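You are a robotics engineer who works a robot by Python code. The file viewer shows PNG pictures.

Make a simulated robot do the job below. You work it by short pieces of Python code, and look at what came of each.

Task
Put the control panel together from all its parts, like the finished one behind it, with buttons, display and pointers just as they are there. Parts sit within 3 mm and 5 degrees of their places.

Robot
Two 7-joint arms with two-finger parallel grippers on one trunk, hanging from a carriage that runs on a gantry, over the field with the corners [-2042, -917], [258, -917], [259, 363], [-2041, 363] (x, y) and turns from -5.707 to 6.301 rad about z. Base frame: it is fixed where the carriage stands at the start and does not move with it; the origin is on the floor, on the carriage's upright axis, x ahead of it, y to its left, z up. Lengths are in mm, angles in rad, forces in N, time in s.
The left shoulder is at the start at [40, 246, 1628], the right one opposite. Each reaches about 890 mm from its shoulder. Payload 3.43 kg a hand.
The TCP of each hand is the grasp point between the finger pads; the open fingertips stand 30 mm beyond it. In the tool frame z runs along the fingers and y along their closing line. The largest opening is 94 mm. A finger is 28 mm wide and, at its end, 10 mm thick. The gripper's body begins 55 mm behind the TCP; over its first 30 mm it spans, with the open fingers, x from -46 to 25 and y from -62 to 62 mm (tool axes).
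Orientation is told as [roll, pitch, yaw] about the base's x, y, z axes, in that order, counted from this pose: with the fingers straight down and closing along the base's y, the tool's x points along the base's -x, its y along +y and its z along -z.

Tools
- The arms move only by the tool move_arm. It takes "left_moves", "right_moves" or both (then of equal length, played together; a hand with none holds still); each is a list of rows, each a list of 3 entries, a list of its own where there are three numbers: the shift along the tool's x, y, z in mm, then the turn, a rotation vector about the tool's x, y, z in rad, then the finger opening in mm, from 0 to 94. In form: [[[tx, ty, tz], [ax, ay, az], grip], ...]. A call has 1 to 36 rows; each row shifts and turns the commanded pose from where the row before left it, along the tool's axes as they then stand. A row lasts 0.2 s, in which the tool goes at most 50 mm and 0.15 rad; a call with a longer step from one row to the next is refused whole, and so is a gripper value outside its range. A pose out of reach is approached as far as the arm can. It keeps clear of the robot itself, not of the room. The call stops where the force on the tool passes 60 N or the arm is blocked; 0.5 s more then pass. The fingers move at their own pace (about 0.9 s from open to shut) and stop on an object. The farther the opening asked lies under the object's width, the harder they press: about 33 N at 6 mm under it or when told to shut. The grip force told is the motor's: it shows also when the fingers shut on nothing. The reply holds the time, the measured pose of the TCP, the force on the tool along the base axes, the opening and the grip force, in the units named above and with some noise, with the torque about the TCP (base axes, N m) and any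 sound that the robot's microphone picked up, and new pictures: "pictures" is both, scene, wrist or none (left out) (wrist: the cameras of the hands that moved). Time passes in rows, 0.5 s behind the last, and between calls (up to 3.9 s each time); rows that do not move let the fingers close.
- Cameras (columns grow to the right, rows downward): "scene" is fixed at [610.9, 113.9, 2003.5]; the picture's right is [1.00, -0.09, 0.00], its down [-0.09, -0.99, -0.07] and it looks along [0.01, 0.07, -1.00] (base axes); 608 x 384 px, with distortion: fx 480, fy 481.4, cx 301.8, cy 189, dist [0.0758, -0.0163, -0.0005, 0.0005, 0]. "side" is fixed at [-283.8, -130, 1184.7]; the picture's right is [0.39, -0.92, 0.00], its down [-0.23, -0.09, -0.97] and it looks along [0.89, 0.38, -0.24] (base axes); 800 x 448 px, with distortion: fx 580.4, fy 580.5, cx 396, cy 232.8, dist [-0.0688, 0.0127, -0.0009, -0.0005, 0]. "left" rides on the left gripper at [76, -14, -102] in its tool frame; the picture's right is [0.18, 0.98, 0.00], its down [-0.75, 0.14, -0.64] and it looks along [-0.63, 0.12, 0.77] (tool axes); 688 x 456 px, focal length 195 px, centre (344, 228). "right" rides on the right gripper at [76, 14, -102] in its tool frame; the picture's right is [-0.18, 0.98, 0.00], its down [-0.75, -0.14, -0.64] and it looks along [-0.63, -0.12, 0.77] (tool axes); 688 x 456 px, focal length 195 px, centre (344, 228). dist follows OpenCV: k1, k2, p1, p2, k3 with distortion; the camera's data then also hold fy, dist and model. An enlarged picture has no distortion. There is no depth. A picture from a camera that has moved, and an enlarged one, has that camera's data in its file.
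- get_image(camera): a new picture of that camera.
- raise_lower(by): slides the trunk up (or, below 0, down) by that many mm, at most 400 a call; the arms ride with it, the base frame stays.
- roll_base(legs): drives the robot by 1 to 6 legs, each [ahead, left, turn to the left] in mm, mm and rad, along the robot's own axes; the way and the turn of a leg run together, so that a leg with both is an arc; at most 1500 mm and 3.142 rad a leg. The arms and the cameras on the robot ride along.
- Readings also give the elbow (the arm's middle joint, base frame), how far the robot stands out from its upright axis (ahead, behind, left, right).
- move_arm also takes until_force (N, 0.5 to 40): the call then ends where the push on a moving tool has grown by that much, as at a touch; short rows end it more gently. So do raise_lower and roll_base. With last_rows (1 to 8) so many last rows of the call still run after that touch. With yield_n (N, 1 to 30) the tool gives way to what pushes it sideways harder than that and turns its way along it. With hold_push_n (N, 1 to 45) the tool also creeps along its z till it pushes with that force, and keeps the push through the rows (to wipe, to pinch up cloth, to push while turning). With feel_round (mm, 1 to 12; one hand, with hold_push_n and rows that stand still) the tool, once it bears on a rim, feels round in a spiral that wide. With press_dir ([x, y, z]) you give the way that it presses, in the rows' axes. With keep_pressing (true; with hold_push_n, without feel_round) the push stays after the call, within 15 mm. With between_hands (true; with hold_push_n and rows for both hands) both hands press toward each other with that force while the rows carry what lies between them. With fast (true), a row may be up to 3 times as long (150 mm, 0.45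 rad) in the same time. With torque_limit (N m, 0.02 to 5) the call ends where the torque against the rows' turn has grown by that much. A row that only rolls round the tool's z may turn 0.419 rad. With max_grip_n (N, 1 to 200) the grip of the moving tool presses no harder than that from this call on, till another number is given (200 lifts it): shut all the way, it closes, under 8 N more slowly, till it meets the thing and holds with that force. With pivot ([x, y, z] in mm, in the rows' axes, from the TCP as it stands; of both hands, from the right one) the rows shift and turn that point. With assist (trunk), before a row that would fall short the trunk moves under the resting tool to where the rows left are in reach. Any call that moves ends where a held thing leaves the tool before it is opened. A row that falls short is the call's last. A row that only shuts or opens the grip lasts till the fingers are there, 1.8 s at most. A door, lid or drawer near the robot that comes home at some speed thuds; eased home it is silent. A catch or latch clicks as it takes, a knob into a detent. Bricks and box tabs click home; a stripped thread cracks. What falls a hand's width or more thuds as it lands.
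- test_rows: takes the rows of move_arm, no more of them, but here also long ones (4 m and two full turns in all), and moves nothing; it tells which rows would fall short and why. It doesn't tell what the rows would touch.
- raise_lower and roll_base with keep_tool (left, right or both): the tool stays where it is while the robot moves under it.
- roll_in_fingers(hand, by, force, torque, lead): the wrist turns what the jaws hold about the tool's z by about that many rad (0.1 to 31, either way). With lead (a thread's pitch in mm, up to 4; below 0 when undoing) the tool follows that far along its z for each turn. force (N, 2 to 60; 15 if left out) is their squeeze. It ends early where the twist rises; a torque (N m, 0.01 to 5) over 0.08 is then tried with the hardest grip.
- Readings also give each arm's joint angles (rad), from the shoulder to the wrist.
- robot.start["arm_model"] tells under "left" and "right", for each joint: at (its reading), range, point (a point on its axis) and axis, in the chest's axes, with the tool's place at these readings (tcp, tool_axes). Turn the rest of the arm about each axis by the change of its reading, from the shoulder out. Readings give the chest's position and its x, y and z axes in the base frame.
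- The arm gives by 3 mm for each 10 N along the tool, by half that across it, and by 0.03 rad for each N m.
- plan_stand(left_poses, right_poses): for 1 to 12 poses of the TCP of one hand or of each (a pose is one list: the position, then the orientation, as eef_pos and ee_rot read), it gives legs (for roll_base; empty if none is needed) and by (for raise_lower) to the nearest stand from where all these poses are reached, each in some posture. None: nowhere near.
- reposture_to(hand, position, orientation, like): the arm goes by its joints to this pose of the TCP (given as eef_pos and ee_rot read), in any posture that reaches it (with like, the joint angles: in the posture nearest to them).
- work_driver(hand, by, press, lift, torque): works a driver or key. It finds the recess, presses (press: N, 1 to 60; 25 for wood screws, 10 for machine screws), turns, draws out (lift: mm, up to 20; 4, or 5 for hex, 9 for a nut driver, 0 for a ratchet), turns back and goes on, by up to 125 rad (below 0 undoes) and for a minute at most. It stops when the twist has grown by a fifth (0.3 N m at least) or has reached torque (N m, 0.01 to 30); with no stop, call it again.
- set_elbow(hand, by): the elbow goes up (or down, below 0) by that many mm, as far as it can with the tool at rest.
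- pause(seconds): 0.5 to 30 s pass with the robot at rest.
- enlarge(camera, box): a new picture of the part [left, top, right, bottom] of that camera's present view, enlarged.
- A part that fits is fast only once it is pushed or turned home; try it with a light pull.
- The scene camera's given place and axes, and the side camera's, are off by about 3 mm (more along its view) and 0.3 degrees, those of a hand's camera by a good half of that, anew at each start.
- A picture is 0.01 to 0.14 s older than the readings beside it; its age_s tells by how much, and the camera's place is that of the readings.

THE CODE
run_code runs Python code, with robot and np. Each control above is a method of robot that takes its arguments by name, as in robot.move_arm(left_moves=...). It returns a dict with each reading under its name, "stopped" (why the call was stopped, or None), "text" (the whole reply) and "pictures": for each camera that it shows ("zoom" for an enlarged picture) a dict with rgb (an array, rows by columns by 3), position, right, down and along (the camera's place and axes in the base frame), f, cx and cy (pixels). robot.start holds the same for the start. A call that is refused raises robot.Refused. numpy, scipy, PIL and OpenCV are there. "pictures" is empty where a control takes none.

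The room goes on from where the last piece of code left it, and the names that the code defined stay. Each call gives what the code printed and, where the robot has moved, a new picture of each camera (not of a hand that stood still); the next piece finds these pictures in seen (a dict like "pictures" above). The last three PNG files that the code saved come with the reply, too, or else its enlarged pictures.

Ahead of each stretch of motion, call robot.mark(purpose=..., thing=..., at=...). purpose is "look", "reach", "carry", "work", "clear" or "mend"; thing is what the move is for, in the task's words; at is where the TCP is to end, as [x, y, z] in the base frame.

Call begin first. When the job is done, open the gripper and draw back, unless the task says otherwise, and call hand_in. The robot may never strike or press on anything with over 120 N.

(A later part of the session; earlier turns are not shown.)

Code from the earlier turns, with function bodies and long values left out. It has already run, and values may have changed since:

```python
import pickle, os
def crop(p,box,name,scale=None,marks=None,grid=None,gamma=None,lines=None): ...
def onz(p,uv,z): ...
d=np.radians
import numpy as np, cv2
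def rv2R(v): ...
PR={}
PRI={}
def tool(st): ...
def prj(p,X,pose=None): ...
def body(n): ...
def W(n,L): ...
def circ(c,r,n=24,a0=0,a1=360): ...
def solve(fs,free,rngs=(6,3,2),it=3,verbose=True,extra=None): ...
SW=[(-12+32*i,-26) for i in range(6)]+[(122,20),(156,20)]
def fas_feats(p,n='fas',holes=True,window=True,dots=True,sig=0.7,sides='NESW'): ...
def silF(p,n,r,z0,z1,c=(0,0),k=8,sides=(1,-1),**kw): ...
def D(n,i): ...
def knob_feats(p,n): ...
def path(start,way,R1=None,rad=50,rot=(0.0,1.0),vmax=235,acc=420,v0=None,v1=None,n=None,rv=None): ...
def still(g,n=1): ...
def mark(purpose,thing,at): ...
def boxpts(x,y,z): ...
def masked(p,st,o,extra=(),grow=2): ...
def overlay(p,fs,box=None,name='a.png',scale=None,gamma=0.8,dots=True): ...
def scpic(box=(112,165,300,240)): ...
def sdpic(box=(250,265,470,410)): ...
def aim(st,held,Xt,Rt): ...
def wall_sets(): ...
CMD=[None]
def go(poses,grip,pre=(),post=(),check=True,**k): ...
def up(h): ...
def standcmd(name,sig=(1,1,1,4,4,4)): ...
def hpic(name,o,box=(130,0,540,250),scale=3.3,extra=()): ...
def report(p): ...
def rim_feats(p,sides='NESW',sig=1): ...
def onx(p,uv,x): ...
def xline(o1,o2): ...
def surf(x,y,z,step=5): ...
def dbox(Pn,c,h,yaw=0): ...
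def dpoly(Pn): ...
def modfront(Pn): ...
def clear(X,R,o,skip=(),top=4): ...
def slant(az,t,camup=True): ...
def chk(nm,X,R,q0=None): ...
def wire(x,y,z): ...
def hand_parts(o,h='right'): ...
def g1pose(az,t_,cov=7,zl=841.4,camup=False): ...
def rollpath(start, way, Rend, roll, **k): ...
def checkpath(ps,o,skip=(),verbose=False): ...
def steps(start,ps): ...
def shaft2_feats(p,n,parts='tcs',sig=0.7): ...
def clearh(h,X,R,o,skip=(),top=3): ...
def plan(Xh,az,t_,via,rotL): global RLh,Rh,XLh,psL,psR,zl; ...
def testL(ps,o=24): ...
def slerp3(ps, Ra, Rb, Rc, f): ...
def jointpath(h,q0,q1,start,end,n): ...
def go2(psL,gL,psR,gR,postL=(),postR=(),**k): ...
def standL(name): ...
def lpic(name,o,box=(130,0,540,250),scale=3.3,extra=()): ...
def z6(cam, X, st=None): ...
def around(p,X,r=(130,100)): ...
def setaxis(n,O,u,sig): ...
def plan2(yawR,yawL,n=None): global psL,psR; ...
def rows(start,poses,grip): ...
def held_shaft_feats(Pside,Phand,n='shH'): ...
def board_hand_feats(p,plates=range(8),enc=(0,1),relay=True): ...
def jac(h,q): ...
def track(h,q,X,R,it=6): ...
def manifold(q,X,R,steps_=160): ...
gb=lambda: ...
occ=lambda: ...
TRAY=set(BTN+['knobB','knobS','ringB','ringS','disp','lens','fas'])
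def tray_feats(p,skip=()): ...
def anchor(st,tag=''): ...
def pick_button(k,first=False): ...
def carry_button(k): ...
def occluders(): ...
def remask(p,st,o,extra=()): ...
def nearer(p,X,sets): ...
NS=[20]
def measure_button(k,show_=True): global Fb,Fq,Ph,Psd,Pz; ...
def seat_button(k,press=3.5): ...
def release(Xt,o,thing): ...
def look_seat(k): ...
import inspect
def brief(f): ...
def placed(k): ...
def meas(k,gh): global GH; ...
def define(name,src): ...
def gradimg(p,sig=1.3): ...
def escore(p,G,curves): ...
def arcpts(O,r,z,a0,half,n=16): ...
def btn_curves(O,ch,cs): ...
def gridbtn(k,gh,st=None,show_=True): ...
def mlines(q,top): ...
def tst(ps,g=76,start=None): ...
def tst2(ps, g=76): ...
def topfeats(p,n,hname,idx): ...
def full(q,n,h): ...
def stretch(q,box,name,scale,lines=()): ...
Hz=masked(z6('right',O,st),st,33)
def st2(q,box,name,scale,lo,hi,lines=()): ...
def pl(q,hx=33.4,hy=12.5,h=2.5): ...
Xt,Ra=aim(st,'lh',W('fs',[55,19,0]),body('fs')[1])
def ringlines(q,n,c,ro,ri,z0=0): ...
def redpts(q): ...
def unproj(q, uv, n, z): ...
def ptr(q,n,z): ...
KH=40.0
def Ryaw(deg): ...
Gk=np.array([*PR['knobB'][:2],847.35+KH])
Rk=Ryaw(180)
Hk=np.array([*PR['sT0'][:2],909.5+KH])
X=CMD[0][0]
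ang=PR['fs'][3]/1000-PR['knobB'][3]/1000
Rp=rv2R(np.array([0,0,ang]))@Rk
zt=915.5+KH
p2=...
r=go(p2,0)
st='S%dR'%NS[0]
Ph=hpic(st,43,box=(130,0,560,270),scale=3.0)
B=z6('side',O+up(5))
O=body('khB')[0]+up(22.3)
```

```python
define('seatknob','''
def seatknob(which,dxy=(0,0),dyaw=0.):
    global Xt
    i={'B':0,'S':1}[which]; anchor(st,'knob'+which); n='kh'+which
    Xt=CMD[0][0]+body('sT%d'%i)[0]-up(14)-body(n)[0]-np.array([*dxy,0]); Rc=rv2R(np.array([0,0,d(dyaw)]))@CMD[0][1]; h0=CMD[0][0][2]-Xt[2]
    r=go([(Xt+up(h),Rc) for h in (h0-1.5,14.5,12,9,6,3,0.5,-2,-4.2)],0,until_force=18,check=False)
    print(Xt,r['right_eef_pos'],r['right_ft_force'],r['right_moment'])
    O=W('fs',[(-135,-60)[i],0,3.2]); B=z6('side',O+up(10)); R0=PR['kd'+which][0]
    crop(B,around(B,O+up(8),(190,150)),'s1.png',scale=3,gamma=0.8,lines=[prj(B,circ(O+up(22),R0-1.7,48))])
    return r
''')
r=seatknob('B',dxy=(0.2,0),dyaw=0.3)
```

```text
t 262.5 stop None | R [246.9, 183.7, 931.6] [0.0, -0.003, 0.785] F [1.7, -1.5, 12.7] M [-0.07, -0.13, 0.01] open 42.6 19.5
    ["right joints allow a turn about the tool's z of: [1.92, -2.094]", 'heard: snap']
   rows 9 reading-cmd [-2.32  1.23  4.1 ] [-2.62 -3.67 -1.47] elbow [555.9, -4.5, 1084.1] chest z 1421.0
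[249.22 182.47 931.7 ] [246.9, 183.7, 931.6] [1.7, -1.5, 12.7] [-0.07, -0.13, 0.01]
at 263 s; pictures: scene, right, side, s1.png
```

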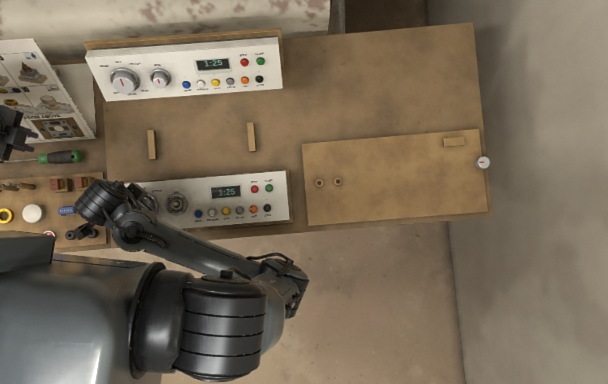

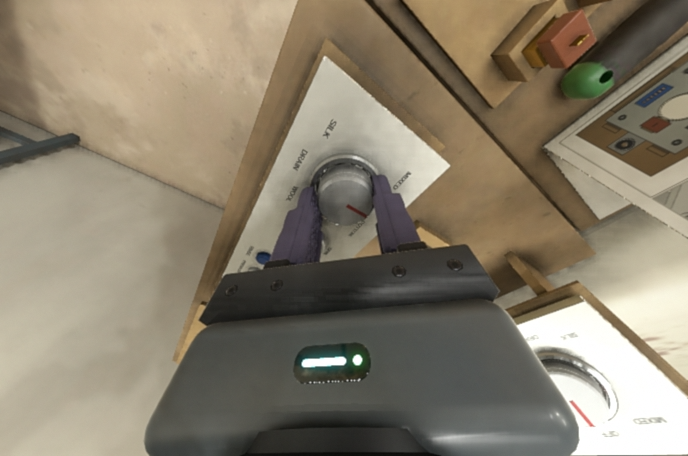

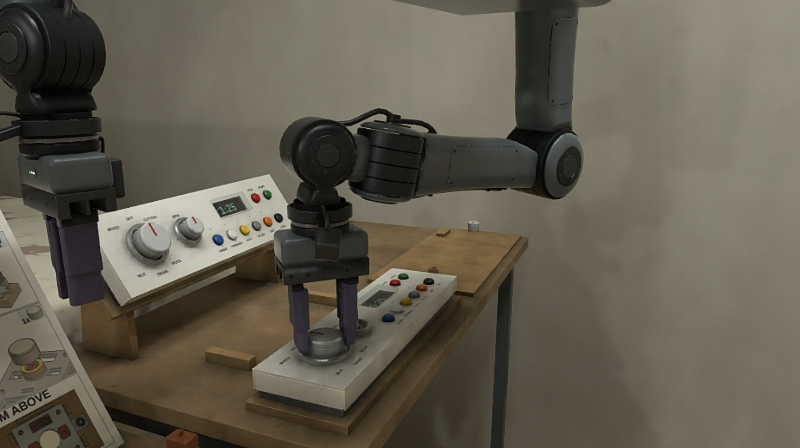

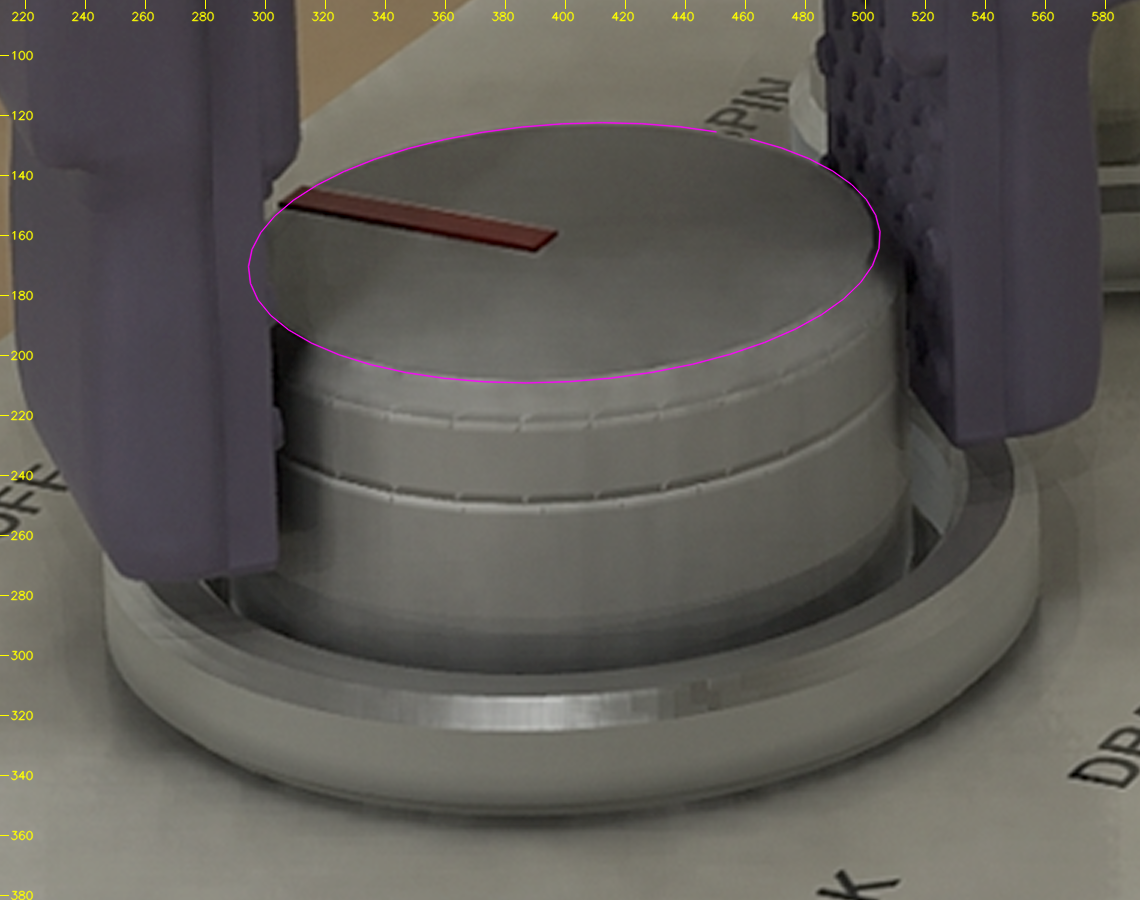

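```python
Xn=Xt+np.array([-0.3,0.2,0.1]); r=pull(Xn,'big knob',2.0)
release(Xn,52,'big knob')
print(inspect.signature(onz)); S=seen['scene']
p=dict(robot.start['pictures']['scene']); 
for uv in((453,300),(458,380),(447,230)):
    try: print(onz(p,uv,0))
    except Exception as e: print(e)
Gk=np.array([*PR['knobS'][:2],847.35+KH+0.5]); X=CMD[0][0]; Hk=np.array([*PR['sT1'][:2],909.5+KH+0.5]); R45=CMD[0][1]
ang=PR['fs'][3]/1000-PR['knobS'][3]/1000
for phi in(150,135,120,105):
    Rk=rv2R(np.array([0,0,d(phi-45)]))@R45; Rp=rv2R(np.array([0,0,ang]))@Rk
    for rot in((32,20),(300,20)):
        p1=path(CMD[0],[X+up(26),Gk+up(50),Gk+up(17)],Rk,rad=[10,25],rot=rot,v0=(8,70),v1=(10,60))
        zt=912.5+KH
        p2=path((Gk,Rk),[[Gk[0],Gk[1],zt-10],[Hk[0],Hk[1],zt+2],Hk],Rp,rad=[30,5],rot=(30,25),v0=(6,50),v1=(6,45))
        co=p1[1::2]+[(Gk,Rk)]
        print(phi,rot,len(p1),tst2(p1),len(p2),tst2(co+p2[:36-len(co)]))
```

```text
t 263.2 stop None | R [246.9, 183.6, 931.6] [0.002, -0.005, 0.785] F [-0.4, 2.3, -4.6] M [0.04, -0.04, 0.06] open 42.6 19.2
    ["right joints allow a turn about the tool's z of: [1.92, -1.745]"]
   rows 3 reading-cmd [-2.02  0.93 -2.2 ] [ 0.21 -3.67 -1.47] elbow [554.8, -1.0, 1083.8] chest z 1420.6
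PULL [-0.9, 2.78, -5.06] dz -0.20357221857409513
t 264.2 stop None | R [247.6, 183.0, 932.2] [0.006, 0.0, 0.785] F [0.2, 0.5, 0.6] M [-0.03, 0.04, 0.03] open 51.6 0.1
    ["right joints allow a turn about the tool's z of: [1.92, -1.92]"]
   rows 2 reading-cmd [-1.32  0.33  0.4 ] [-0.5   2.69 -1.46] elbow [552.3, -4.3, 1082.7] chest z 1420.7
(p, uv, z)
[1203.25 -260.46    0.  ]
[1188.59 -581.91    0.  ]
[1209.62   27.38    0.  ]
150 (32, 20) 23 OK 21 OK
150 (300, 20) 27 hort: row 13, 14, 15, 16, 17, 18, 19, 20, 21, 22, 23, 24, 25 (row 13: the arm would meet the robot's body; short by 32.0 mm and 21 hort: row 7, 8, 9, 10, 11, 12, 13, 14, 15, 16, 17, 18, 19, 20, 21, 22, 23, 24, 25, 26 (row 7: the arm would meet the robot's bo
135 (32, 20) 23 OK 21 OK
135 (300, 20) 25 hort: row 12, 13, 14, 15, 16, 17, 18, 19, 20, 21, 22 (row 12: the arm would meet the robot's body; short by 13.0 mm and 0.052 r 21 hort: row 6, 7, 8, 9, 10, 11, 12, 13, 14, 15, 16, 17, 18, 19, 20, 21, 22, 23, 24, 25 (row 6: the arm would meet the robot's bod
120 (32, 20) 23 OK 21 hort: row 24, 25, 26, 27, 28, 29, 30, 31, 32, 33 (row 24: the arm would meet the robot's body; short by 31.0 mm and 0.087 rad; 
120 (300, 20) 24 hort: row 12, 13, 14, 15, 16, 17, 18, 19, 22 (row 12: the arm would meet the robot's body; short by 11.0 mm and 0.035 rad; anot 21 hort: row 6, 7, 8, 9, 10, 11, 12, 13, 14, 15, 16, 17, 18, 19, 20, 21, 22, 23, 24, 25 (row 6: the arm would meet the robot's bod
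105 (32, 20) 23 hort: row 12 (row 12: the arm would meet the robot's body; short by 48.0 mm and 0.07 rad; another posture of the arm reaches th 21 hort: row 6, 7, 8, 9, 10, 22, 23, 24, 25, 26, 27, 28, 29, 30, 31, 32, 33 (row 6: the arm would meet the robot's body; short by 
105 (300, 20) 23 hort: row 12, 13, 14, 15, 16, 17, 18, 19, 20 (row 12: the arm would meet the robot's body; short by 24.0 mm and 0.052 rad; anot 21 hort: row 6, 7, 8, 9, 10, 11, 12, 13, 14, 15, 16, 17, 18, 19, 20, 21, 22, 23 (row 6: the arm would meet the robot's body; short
at 264 s; pictures: scene, right, side
```

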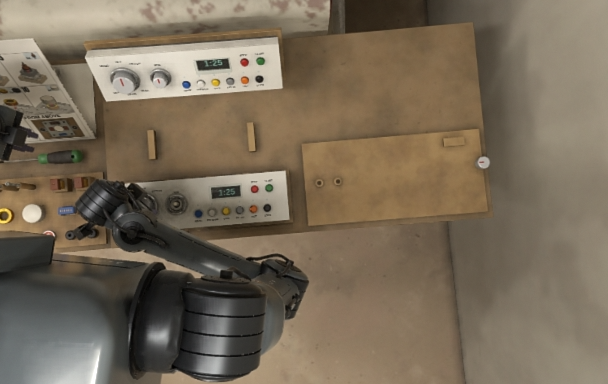

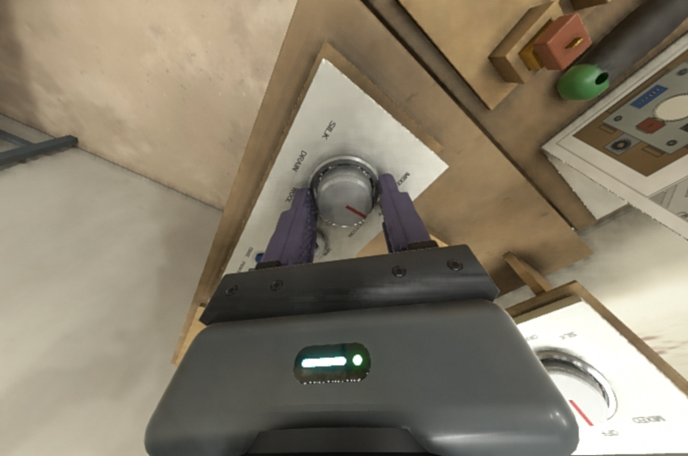

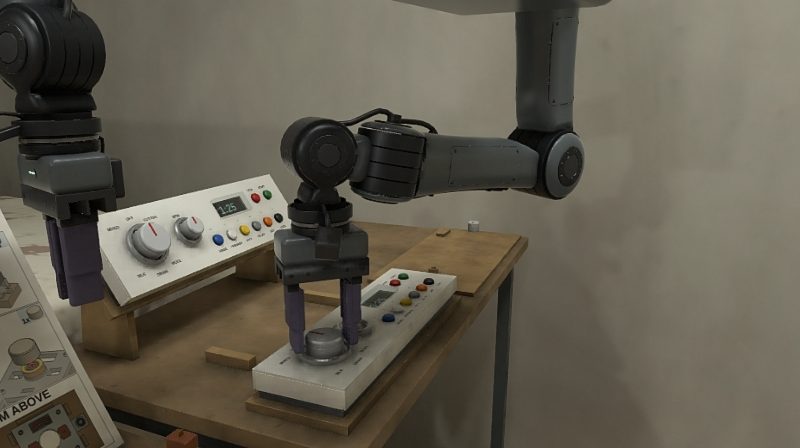

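```python
phi=150; Rk=rv2R(np.array([0,0,d(phi-45)]))@R45; mark('reach','small knob',Gk)
p1=path(CMD[0],[X+up(26),Gk+up(50),Gk+up(17)],Rk,rad=[10,25],rot=(32,20),v0=(8,70),v1=(10,60))
r=go(p1,[52,52,52,52,41])
NS[0]+=1; st='S%dR'%NS[0]
Ph=hpic(st,41,box=(130,20,560,270),scale=3.0)
PR['kdS'][2]=1.5
Fq=knob_feats(Ph,'knobS')
solve(Fq,[st],(14,9,5,3,2),2); report(Ph)
overlay(Ph,Fq,[300,200,1000,750],'h1.png',scale=1.5,gamma=0.8)
B=z6('side',Gk-up(25)); crop(B,around(B,Gk-up(25),(130,100)),'s1.png',scale=4,gamma=0.8)
```

```text
t 269.2 stop None | R [1049.9, 222.4, 905.0] [0.004, -0.004, 2.623] F [-0.2, -0.1, -0.2] M [0.03, -0.01, 0.01] open 41.0 0.1
    ["right joints allow a turn about the tool's z of: [6.109, -1.745]"]
   rows 23 reading-cmd [ 0.42 -1.15  0.15] [1.26 1.29 3.95] elbow [724.1, 88.2, 1175.2] chest z 1420.3
n 60 median |r| 0.66 prior 10.4
  S46R [-0.62 -0.71 -1.62  0.91  1.51  2.42] +- [0.16 0.14 0.31 1.86 1.94 1.97]
true [1048.86  222.83  903.23] | cmd-true [0.62 0.71 1.62] [-0.9 -1.5 -2.4] | read-true [ 1.04 -0.43  1.77] [ 0.4 -0.2  1.5] | cam-true [ 2.38 -0.97  2.71] [0.1 3.2 1.3]
at 269 s; pictures: scene, right, side, h1.png, s1.png
```

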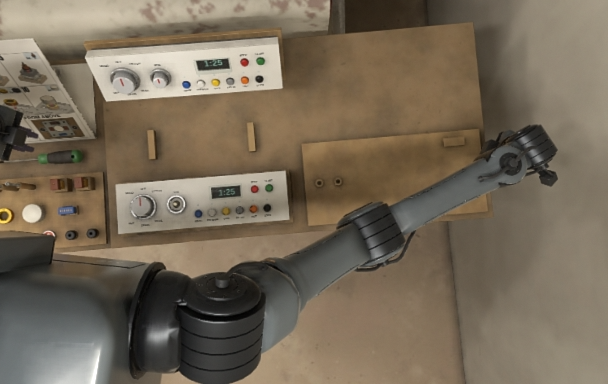

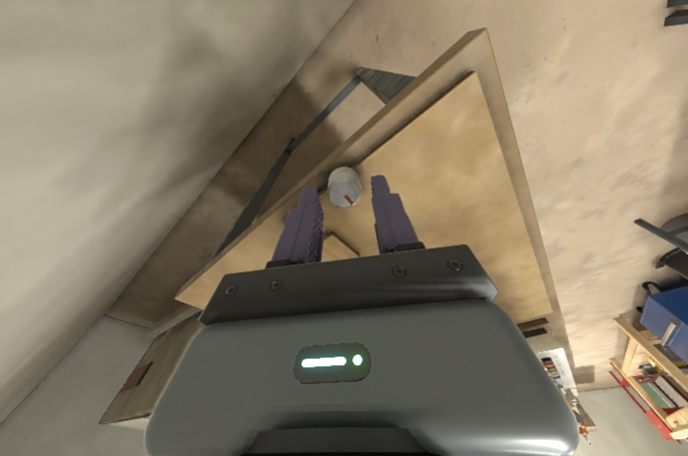

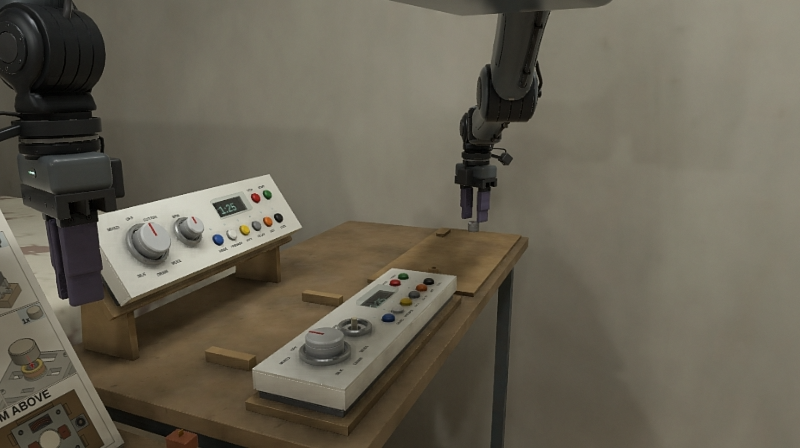

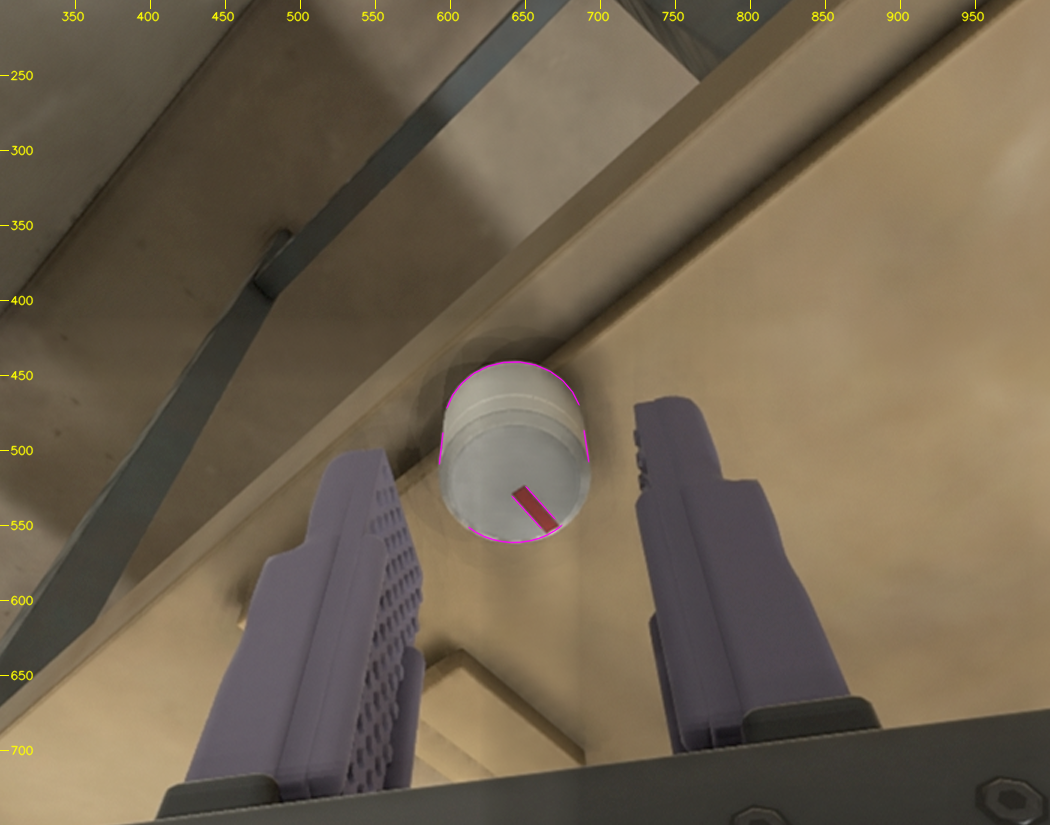

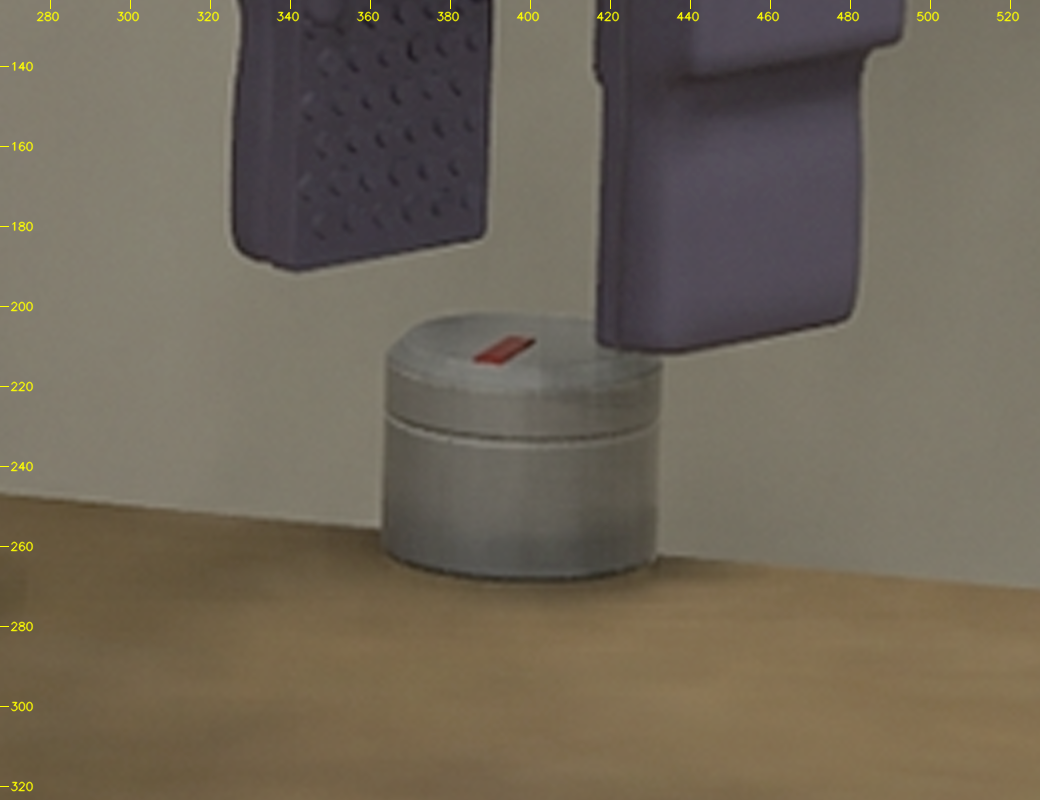

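```python
CMD[0]=(np.array([1049.3,222.7,904.3]),CMD[0][1])
shaft_tops((1,)); os.remove('t1.png')
r=go(path(CMD[0],[Gk],Rk,vmax=55),41,post=still(0),max_grip_n=22)
print(r['right_opening'],r['right_grasp_force'],r['right_ft_force']); assert 25<r['right_opening']<29
TRAY.discard('knobS'); KS=KH+0.5
Hk=np.array([*PR['sT1'][:2],909.5+KS]); X=CMD[0][0]; mark('carry','small knob',Hk-up(18))
Rp=rv2R(np.array([0,0,ang]))@Rk; zt=912.5+KH
p2=path(CMD[0],[[X[0],X[1],zt-10],[Hk[0],Hk[1],zt+2],Hk],Rp,rad=[30,5],rot=(30,25),v0=(6,50),v1=(6,45))
print([(int(p[0][0]),round(float(p[0][2]-KS),1)) for p in p2])
r=go(p2,0)
NS[0]+=1; st='S%dR'%NS[0]
Ph=hpic(st,27,box=(130,0,560,270),scale=3.0)
e=measknob('S',27,KS)
O=body('khS')[0]+up(22.3); a1=ptr2(Hz,O); a2=ptr2(B,O)
```

```text
n 56 median |r| 0.32 prior 1.3
  sT1 [323.57 182.36 905.62   0.    -6.94  11.46] +- [0.08 0.06 0.06 0.   8.34 9.49]
shaft top - axis [ 0.28  0.21 17.22]
t 271.2 stop None | R [1050.3, 221.9, 887.9] [0.006, -0.004, 2.621] F [0.3, 1.0, 1.0] M [-0.01, 0.05, -0.01] open 27.1 19.5
    ["right joints allow a turn about the tool's z of: [6.109, -1.571]"]
   rows 4 reading-cmd [ 0.82 -1.65  0.05] [-0.47  2.28  1.95] elbow [731.2, 92.0, 1182.7] chest z 1420.3
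27.1 19.5 [0.3, 1.0, 1.0]
[(1049, 854.6), (1049, 876.0), (1039, 897.0), (1012, 902.6), (969, 903.3), (922, 904.1), (875, 904.9), (828, 905.7), (781, 906.4), (734, 907.2), (687, 908.0), (641, 908.7), (594, 909.5), (547, 910.3), (500, 911.1), (453, 911.8), (407, 912.6), (368, 913.3), (341, 913.7), (326, 913.7), (323, 909.5)]
t 275.8 stop None | R [323.5, 182.0, 950.7] [0.005, -0.006, 1.093] F [0.6, -0.2, -0.5] M [0.03, 0.02, -0.01] open 27.1 19.5
    ["right joints allow a turn about the tool's z of: [2.094, -1.222]"]
   rows 21 reading-cmd [-0.07 -0.36  0.7 ] [ 3.57 -1.24  2.52] elbow [598.1, -48.8, 1095.0] chest z 1419.6
n 101 median |r| 0.58 prior 6.5
  S47R [-0.42  0.79  1.01  4.3   0.48 -0.2 ] +- [0.11 0.1  0.08 1.51 0.6  0.44]
true [323.15 183.16 951.01] | cmd-true [ 0.42 -0.79 -1.01] [-4.3 -0.5  0.2] | read-true [ 0.35 -1.16 -0.31] [-0.7 -1.7  2.7] | cam-true [ 2.19 -0.75  0.14] [0.2 0.4 0.3]
n 63 median |r| 0.47 prior 3.7
  khS [323.36 184.15 910.39 -18.59   1.66   4.14] +- [ 0.08  0.11  0.08 10.15  4.58  3.54]
  kx [14.   12.17 21.95 14.  ] +- [0.1  0.11 0.13 0.4 ]
knob - shaft top [-0.21  1.78  4.76] in tool [-0.74 -0.01 40.63] pointer deg -1.1356923819455735
right pointer centre [0.21 6.55] len 10.8 wid 3.0 angle from +y -0.72 (by centroid -1.82)
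at 276 s; pictures: scene, right, side, h1.png, s1.png
```

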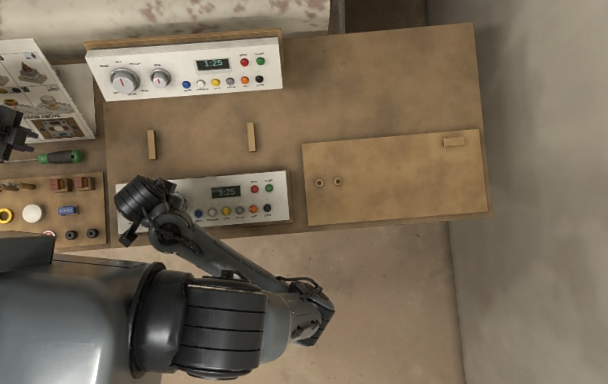

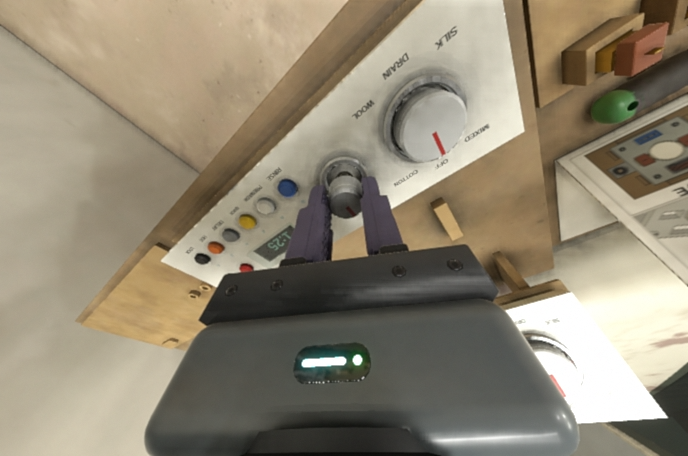

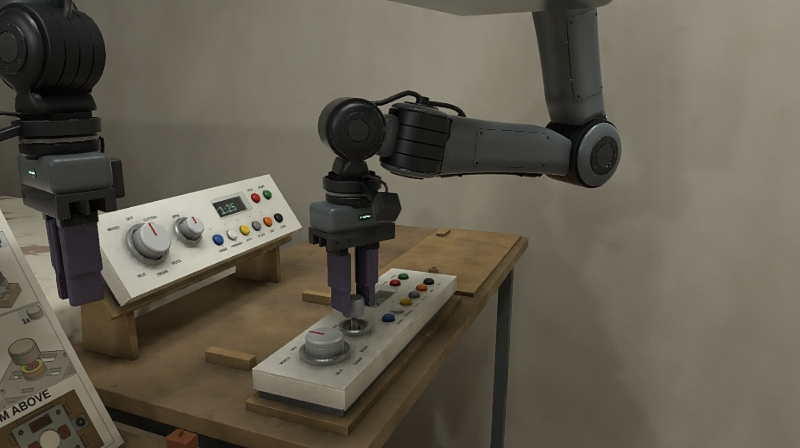

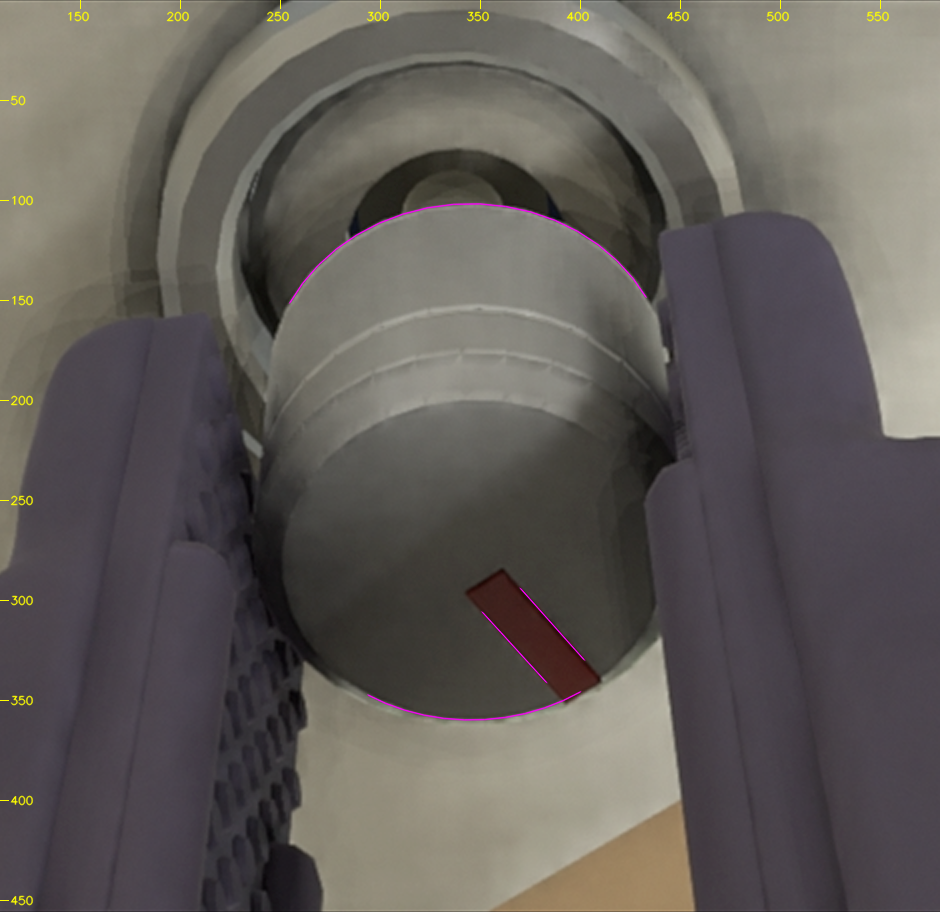

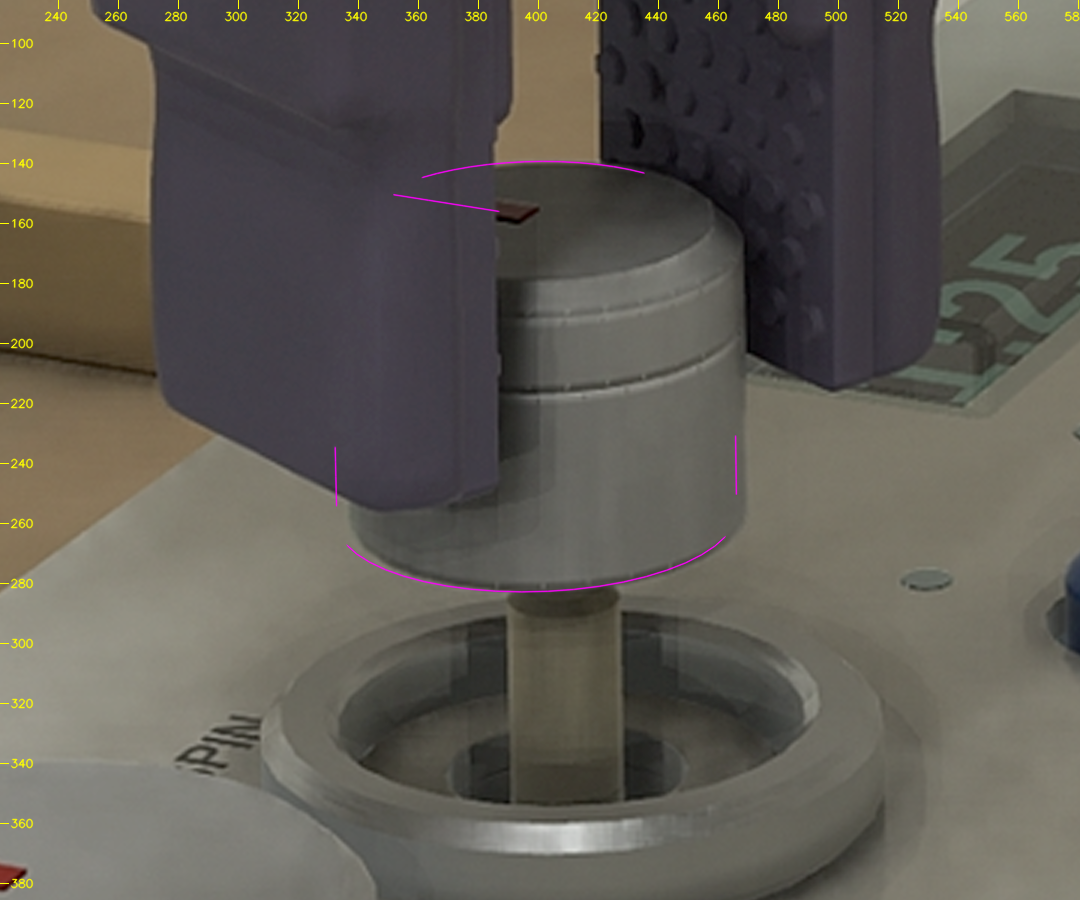

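```python
n='khS'; X,R=tool(st)
occ_=[np.vstack([circ(body(n)[0]+up(z),16,20) for z in(-1,24)]),np.vstack([W('fs',circ([-135,0,z],23,20)) for z in(0,27)])]+[W('fs',np.vstack([circ([*c,z],9.5,12) for z in(0,7)])) for c in SW]+[W('fs',boxpts((16,94),(1,37),(0,8)))]
Pq=remask(Ph,st,27,occ_); Fq=fas_feats(Pq,'fs',holes=False,window=False,dots=False)
Braw=dict(B,rgb=B['raw'])
Fk2=Fk+silF(Braw,n,D('kx',0),1,17,k=12,thr=1.0,sides=(1,))[:0]
sd=[f for f in silF(Braw,n,D('kx',0),1,17,k=12,thr=1.0) if prj(B,f.fn())[0,0]>400]+[f for f in silF(Braw,n,D('kx',0),0.8,2.5,k=4,thr=1.0) if prj(B,f.fn())[0,0]<400]
PRI['kx']=(np.array([13.85,12.2,21.95,14]),np.array([0.08,0.1,0.1,0.1]))
solve(Fq+Fk+sd,[st,n,'kx'],(6,5,4,3,2),2); report(Ph)
X,R=tool(st); e=body(n)[0]-body('sT1')[0]; print('knob - shaft top',e,'in tool',R.T@(body(n)[0]-X))
overlay(Pq,Fq,None,'h1.png',scale=0.85,gamma=0.9)
crop(Braw,around(B,body(n)[0]+up(5),(130,130)),'s1.png',scale=3.5,lines=[prj(B,f.fn()) for f in Fk+sd if f.p['cam']=='side']+[prj(B,f.fn()) for f in silF(Braw,'sT1',4.0,-11,-2.2)],gamma=0.8)
a1=ptr2(Hz,body(n)[0]+up(22.3))
```

```text
n 149 median |r| 0.32 prior 8.0
  S47R [-0.36  0.16  0.94  3.05  0.86  5.75] +- [0.15 0.08 0.11 1.31 0.72 0.54]
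  khS [323.31 183.27 910.56 -17.11   1.54   3.08] +- [0.18 0.1  0.1  8.75 3.69 3.34]
  kx [13.91 12.23 21.94 14.  ] +- [0.04 0.07 0.08 0.1 ]
true [323.21 182.52 950.94] | cmd-true [ 0.36 -0.16 -0.94] [-3.1 -0.9 -5.7] | read-true [ 0.29 -0.52 -0.24] [ 0.5 -2.1 -3.2] | cam-true [ 2.13 -0.11  0.21] [ 1.5  0.  -5.7]
knob - shaft top [-0.26  0.9   4.94] in tool [-0.52 -0.01 40.38]
right pointer centre [0.17 6.62] len 10.7 wid 3.0 angle from +y -0.34 (by centroid -1.51)
at 276 s; pictures: h1.png, s1.png
```

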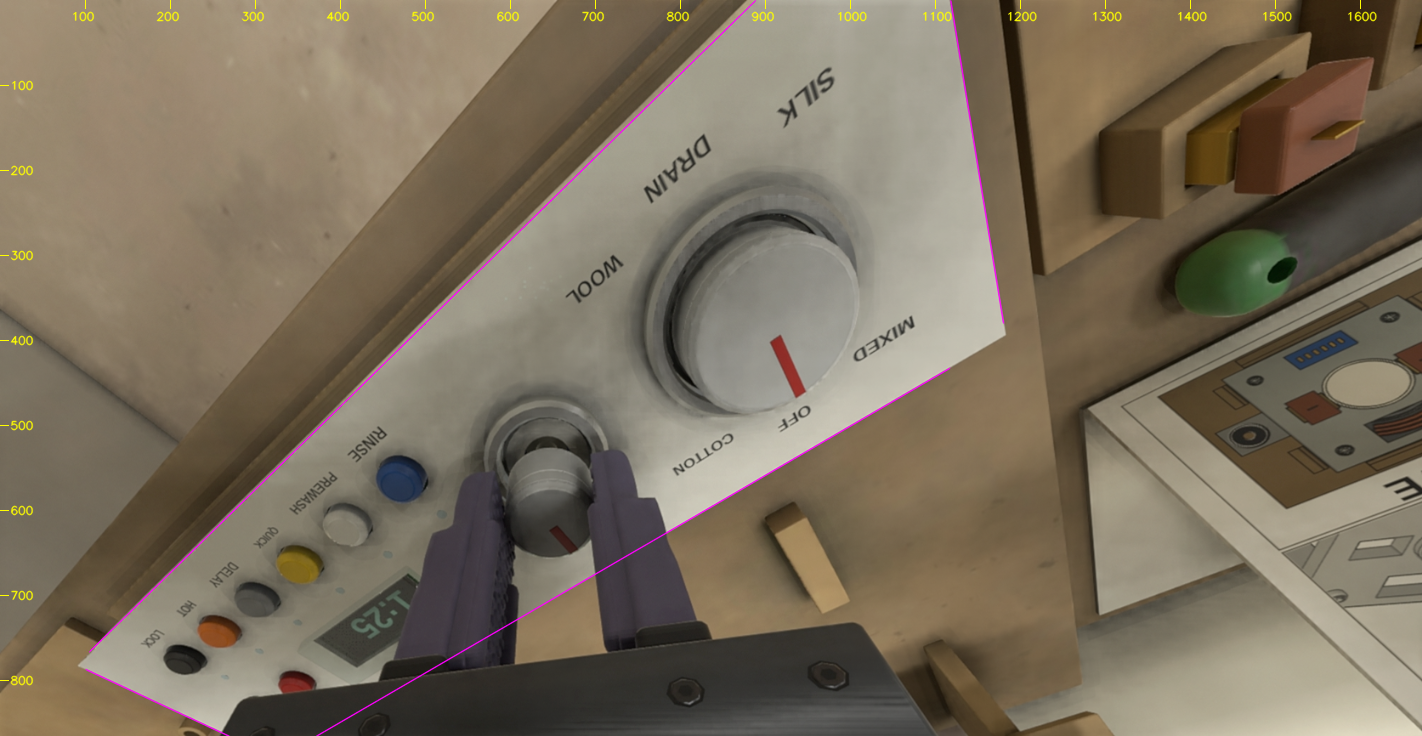

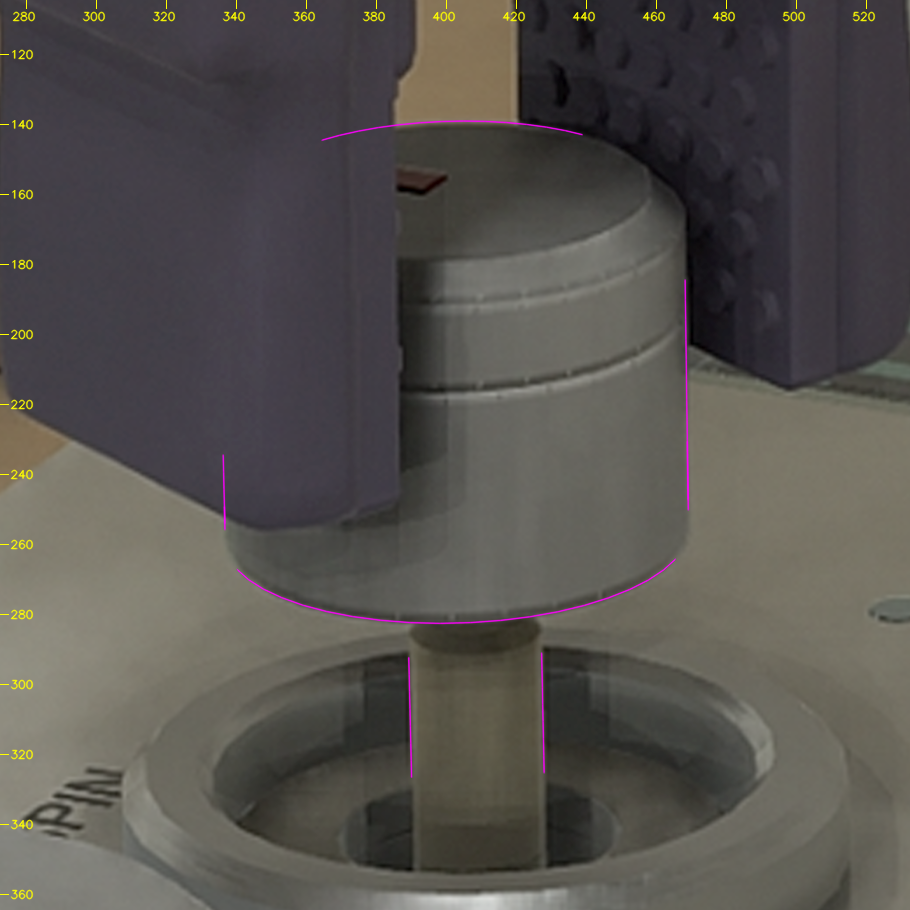

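```python
r=seatknob('S',dxy=(0.05,0.1),dyaw=0.5)
```

```text
t 277.8 stop None | R [323.7, 181.3, 931.2] [0.005, -0.006, 1.093] F [1.6, -1.6, 12.5] M [-0.06, -0.06, -0.01] open 27.1 19.1
    ["right joints allow a turn about the tool's z of: [2.269, -4.887]", 'heard: snap']
   rows 9 reading-cmd [ 0.27 -0.22  3.4 ] [ 3.58 -1.22 -6.2 ] elbow [600.0, -56.2, 1098.1] chest z 1419.8
[323.43 181.52 932.  ] [323.7, 181.3, 931.2] [1.6, -1.6, 12.5] [-0.06, -0.06, -0.01]
at 278 s; pictures: scene, right, side, s1.png
```

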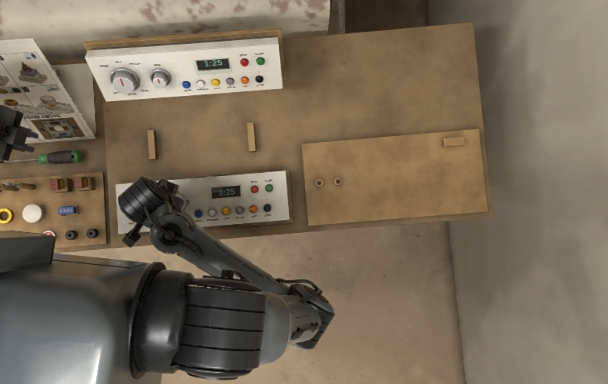

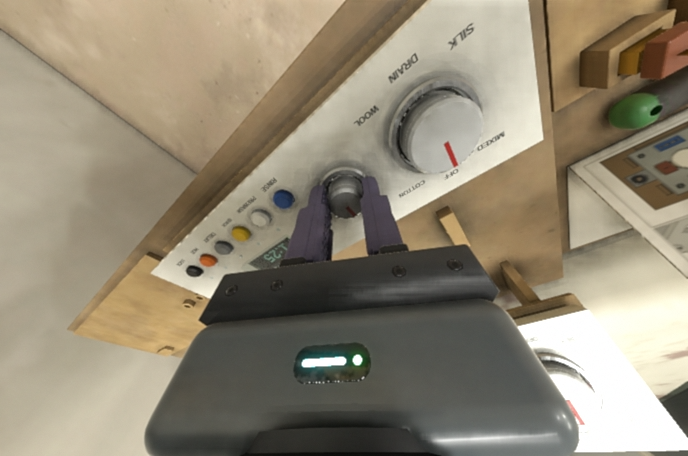

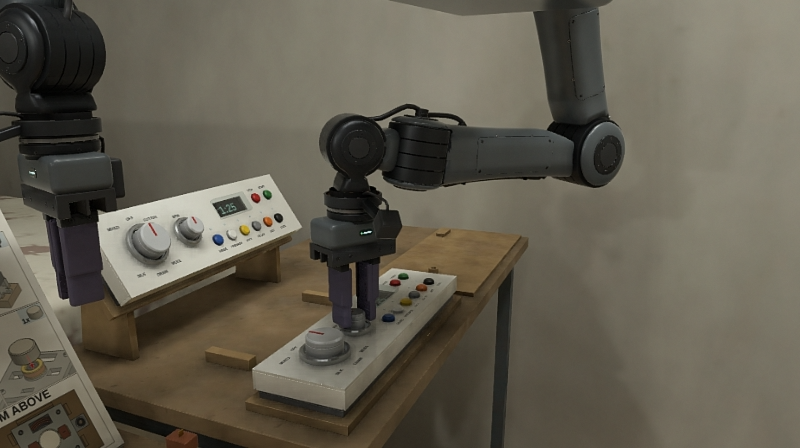

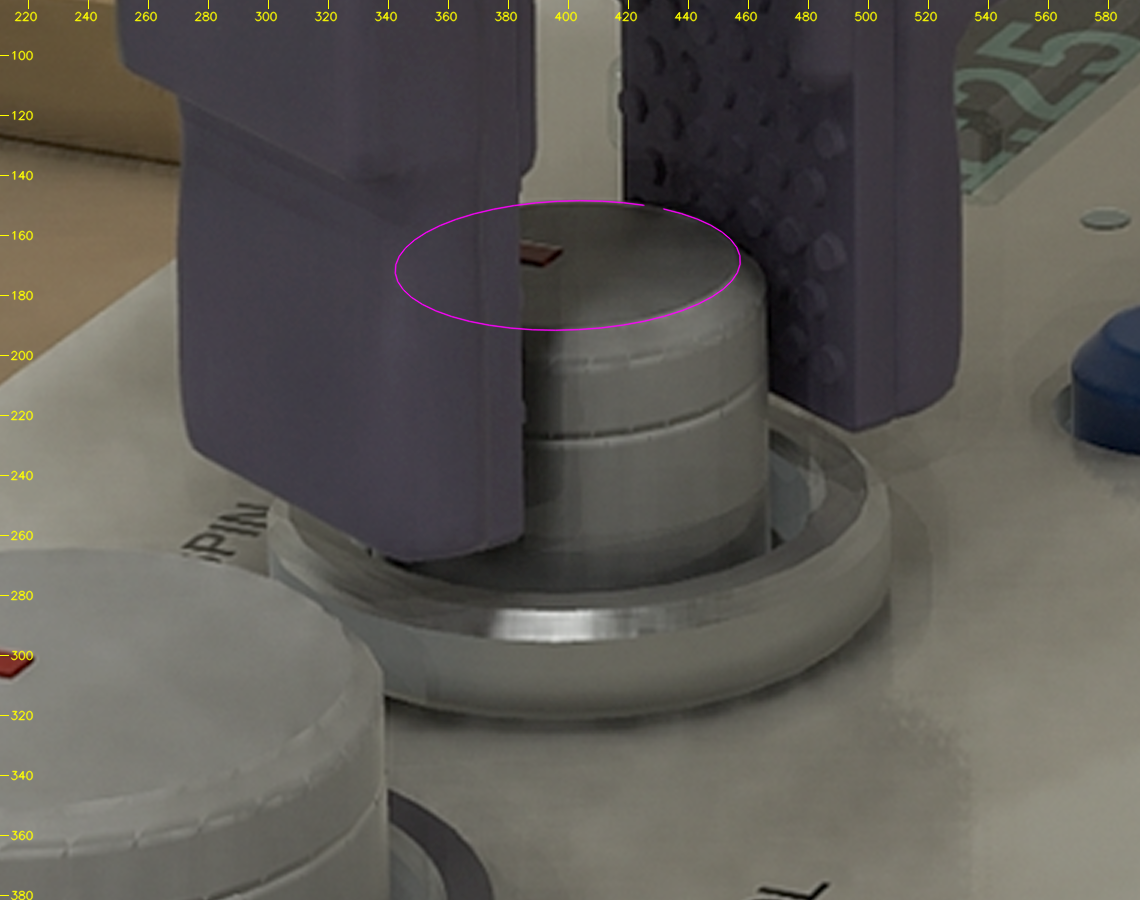

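```python
Xn=Xt+np.array([0,0.2,-0.2]); r=pull(Xn,'small knob',2.0); assert r['right_mean force'][2]<-2.5
Xe=np.array([720,150,1010.]); mark('clear','small knob',Xe)
r=go([(Xn,CMD[0][1])],0,post=still(38),check=False)
X=CMD[0][0]; ok=None
for dy in(70,90,50,0):
    Re=rv2R(np.array([0,0,d(dy)]))@CMD[0][1]
    ps=path(CMD[0],[X+up(28),[560,165,X[2]+32],Xe],Re,rad=[10,120],rot=(32,100),v0=(8,70))
    t=tst2(ps); print(dy,len(ps),t)
    if t=='OK': ok=ps; break
assert ok
g=[38,38,38,38,80]; rw=rows(CMD[0],ok,g)
r=robot.move_arm(right_moves=rw,left_moves=[[[0,0,0],[0,0,0],60.]]*len(rw)); CMD[0]=ok[-1]
print(r['stopped'],r['right_eef_pos'],r['right_opening'],r['left_eef_pos'],r['left_opening'],r['left_ft_force'],r['right_ft_force'],[l for l in r['text'].split('\n') if 'heard' in l or 'reach' in l])
```

```text
t 278.5 stop None | R [323.7, 181.3, 931.2] [0.007, -0.006, 1.093] F [-3.5, 1.2, -4.5] M [0.01, 0.02, 0.02] open 27.1 19.3
    ["right joints allow a turn about the tool's z of: [2.269, -4.887]"]
   rows 3 reading-cmd [ 0.27 -0.42 -2.6 ] [ 4.49  0.56 -6.19] elbow [598.0, -53.4, 1097.4] chest z 1419.4
PULL [-2.73, 1.16, -4.17] dz -0.5997931882383227
t 279.4 stop None | R [323.8, 181.3, 931.2] [0.006, -0.004, 1.099] F [-0.5, 0.1, 1.3] M [0.01, 0.0, 0.0] open 38.1 0.0
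    ["right joints allow a turn about the tool's z of: [2.269, -4.887]"]
   rows 2 reading-cmd [ 0.37 -0.42 -0.6 ] [ 2.26  0.59 -0.2 ] elbow [595.8, -56.3, 1097.4] chest z 1419.6
70 17 OK
None [719.7, 149.6, 1009.3] 80.1 [60.6, 329.3, 1029.2] 60.4 [0.0, 0.7, 0.6] [0.5, -0.5, -0.2] []
at 283 s; pictures: scene, right, left, side
```

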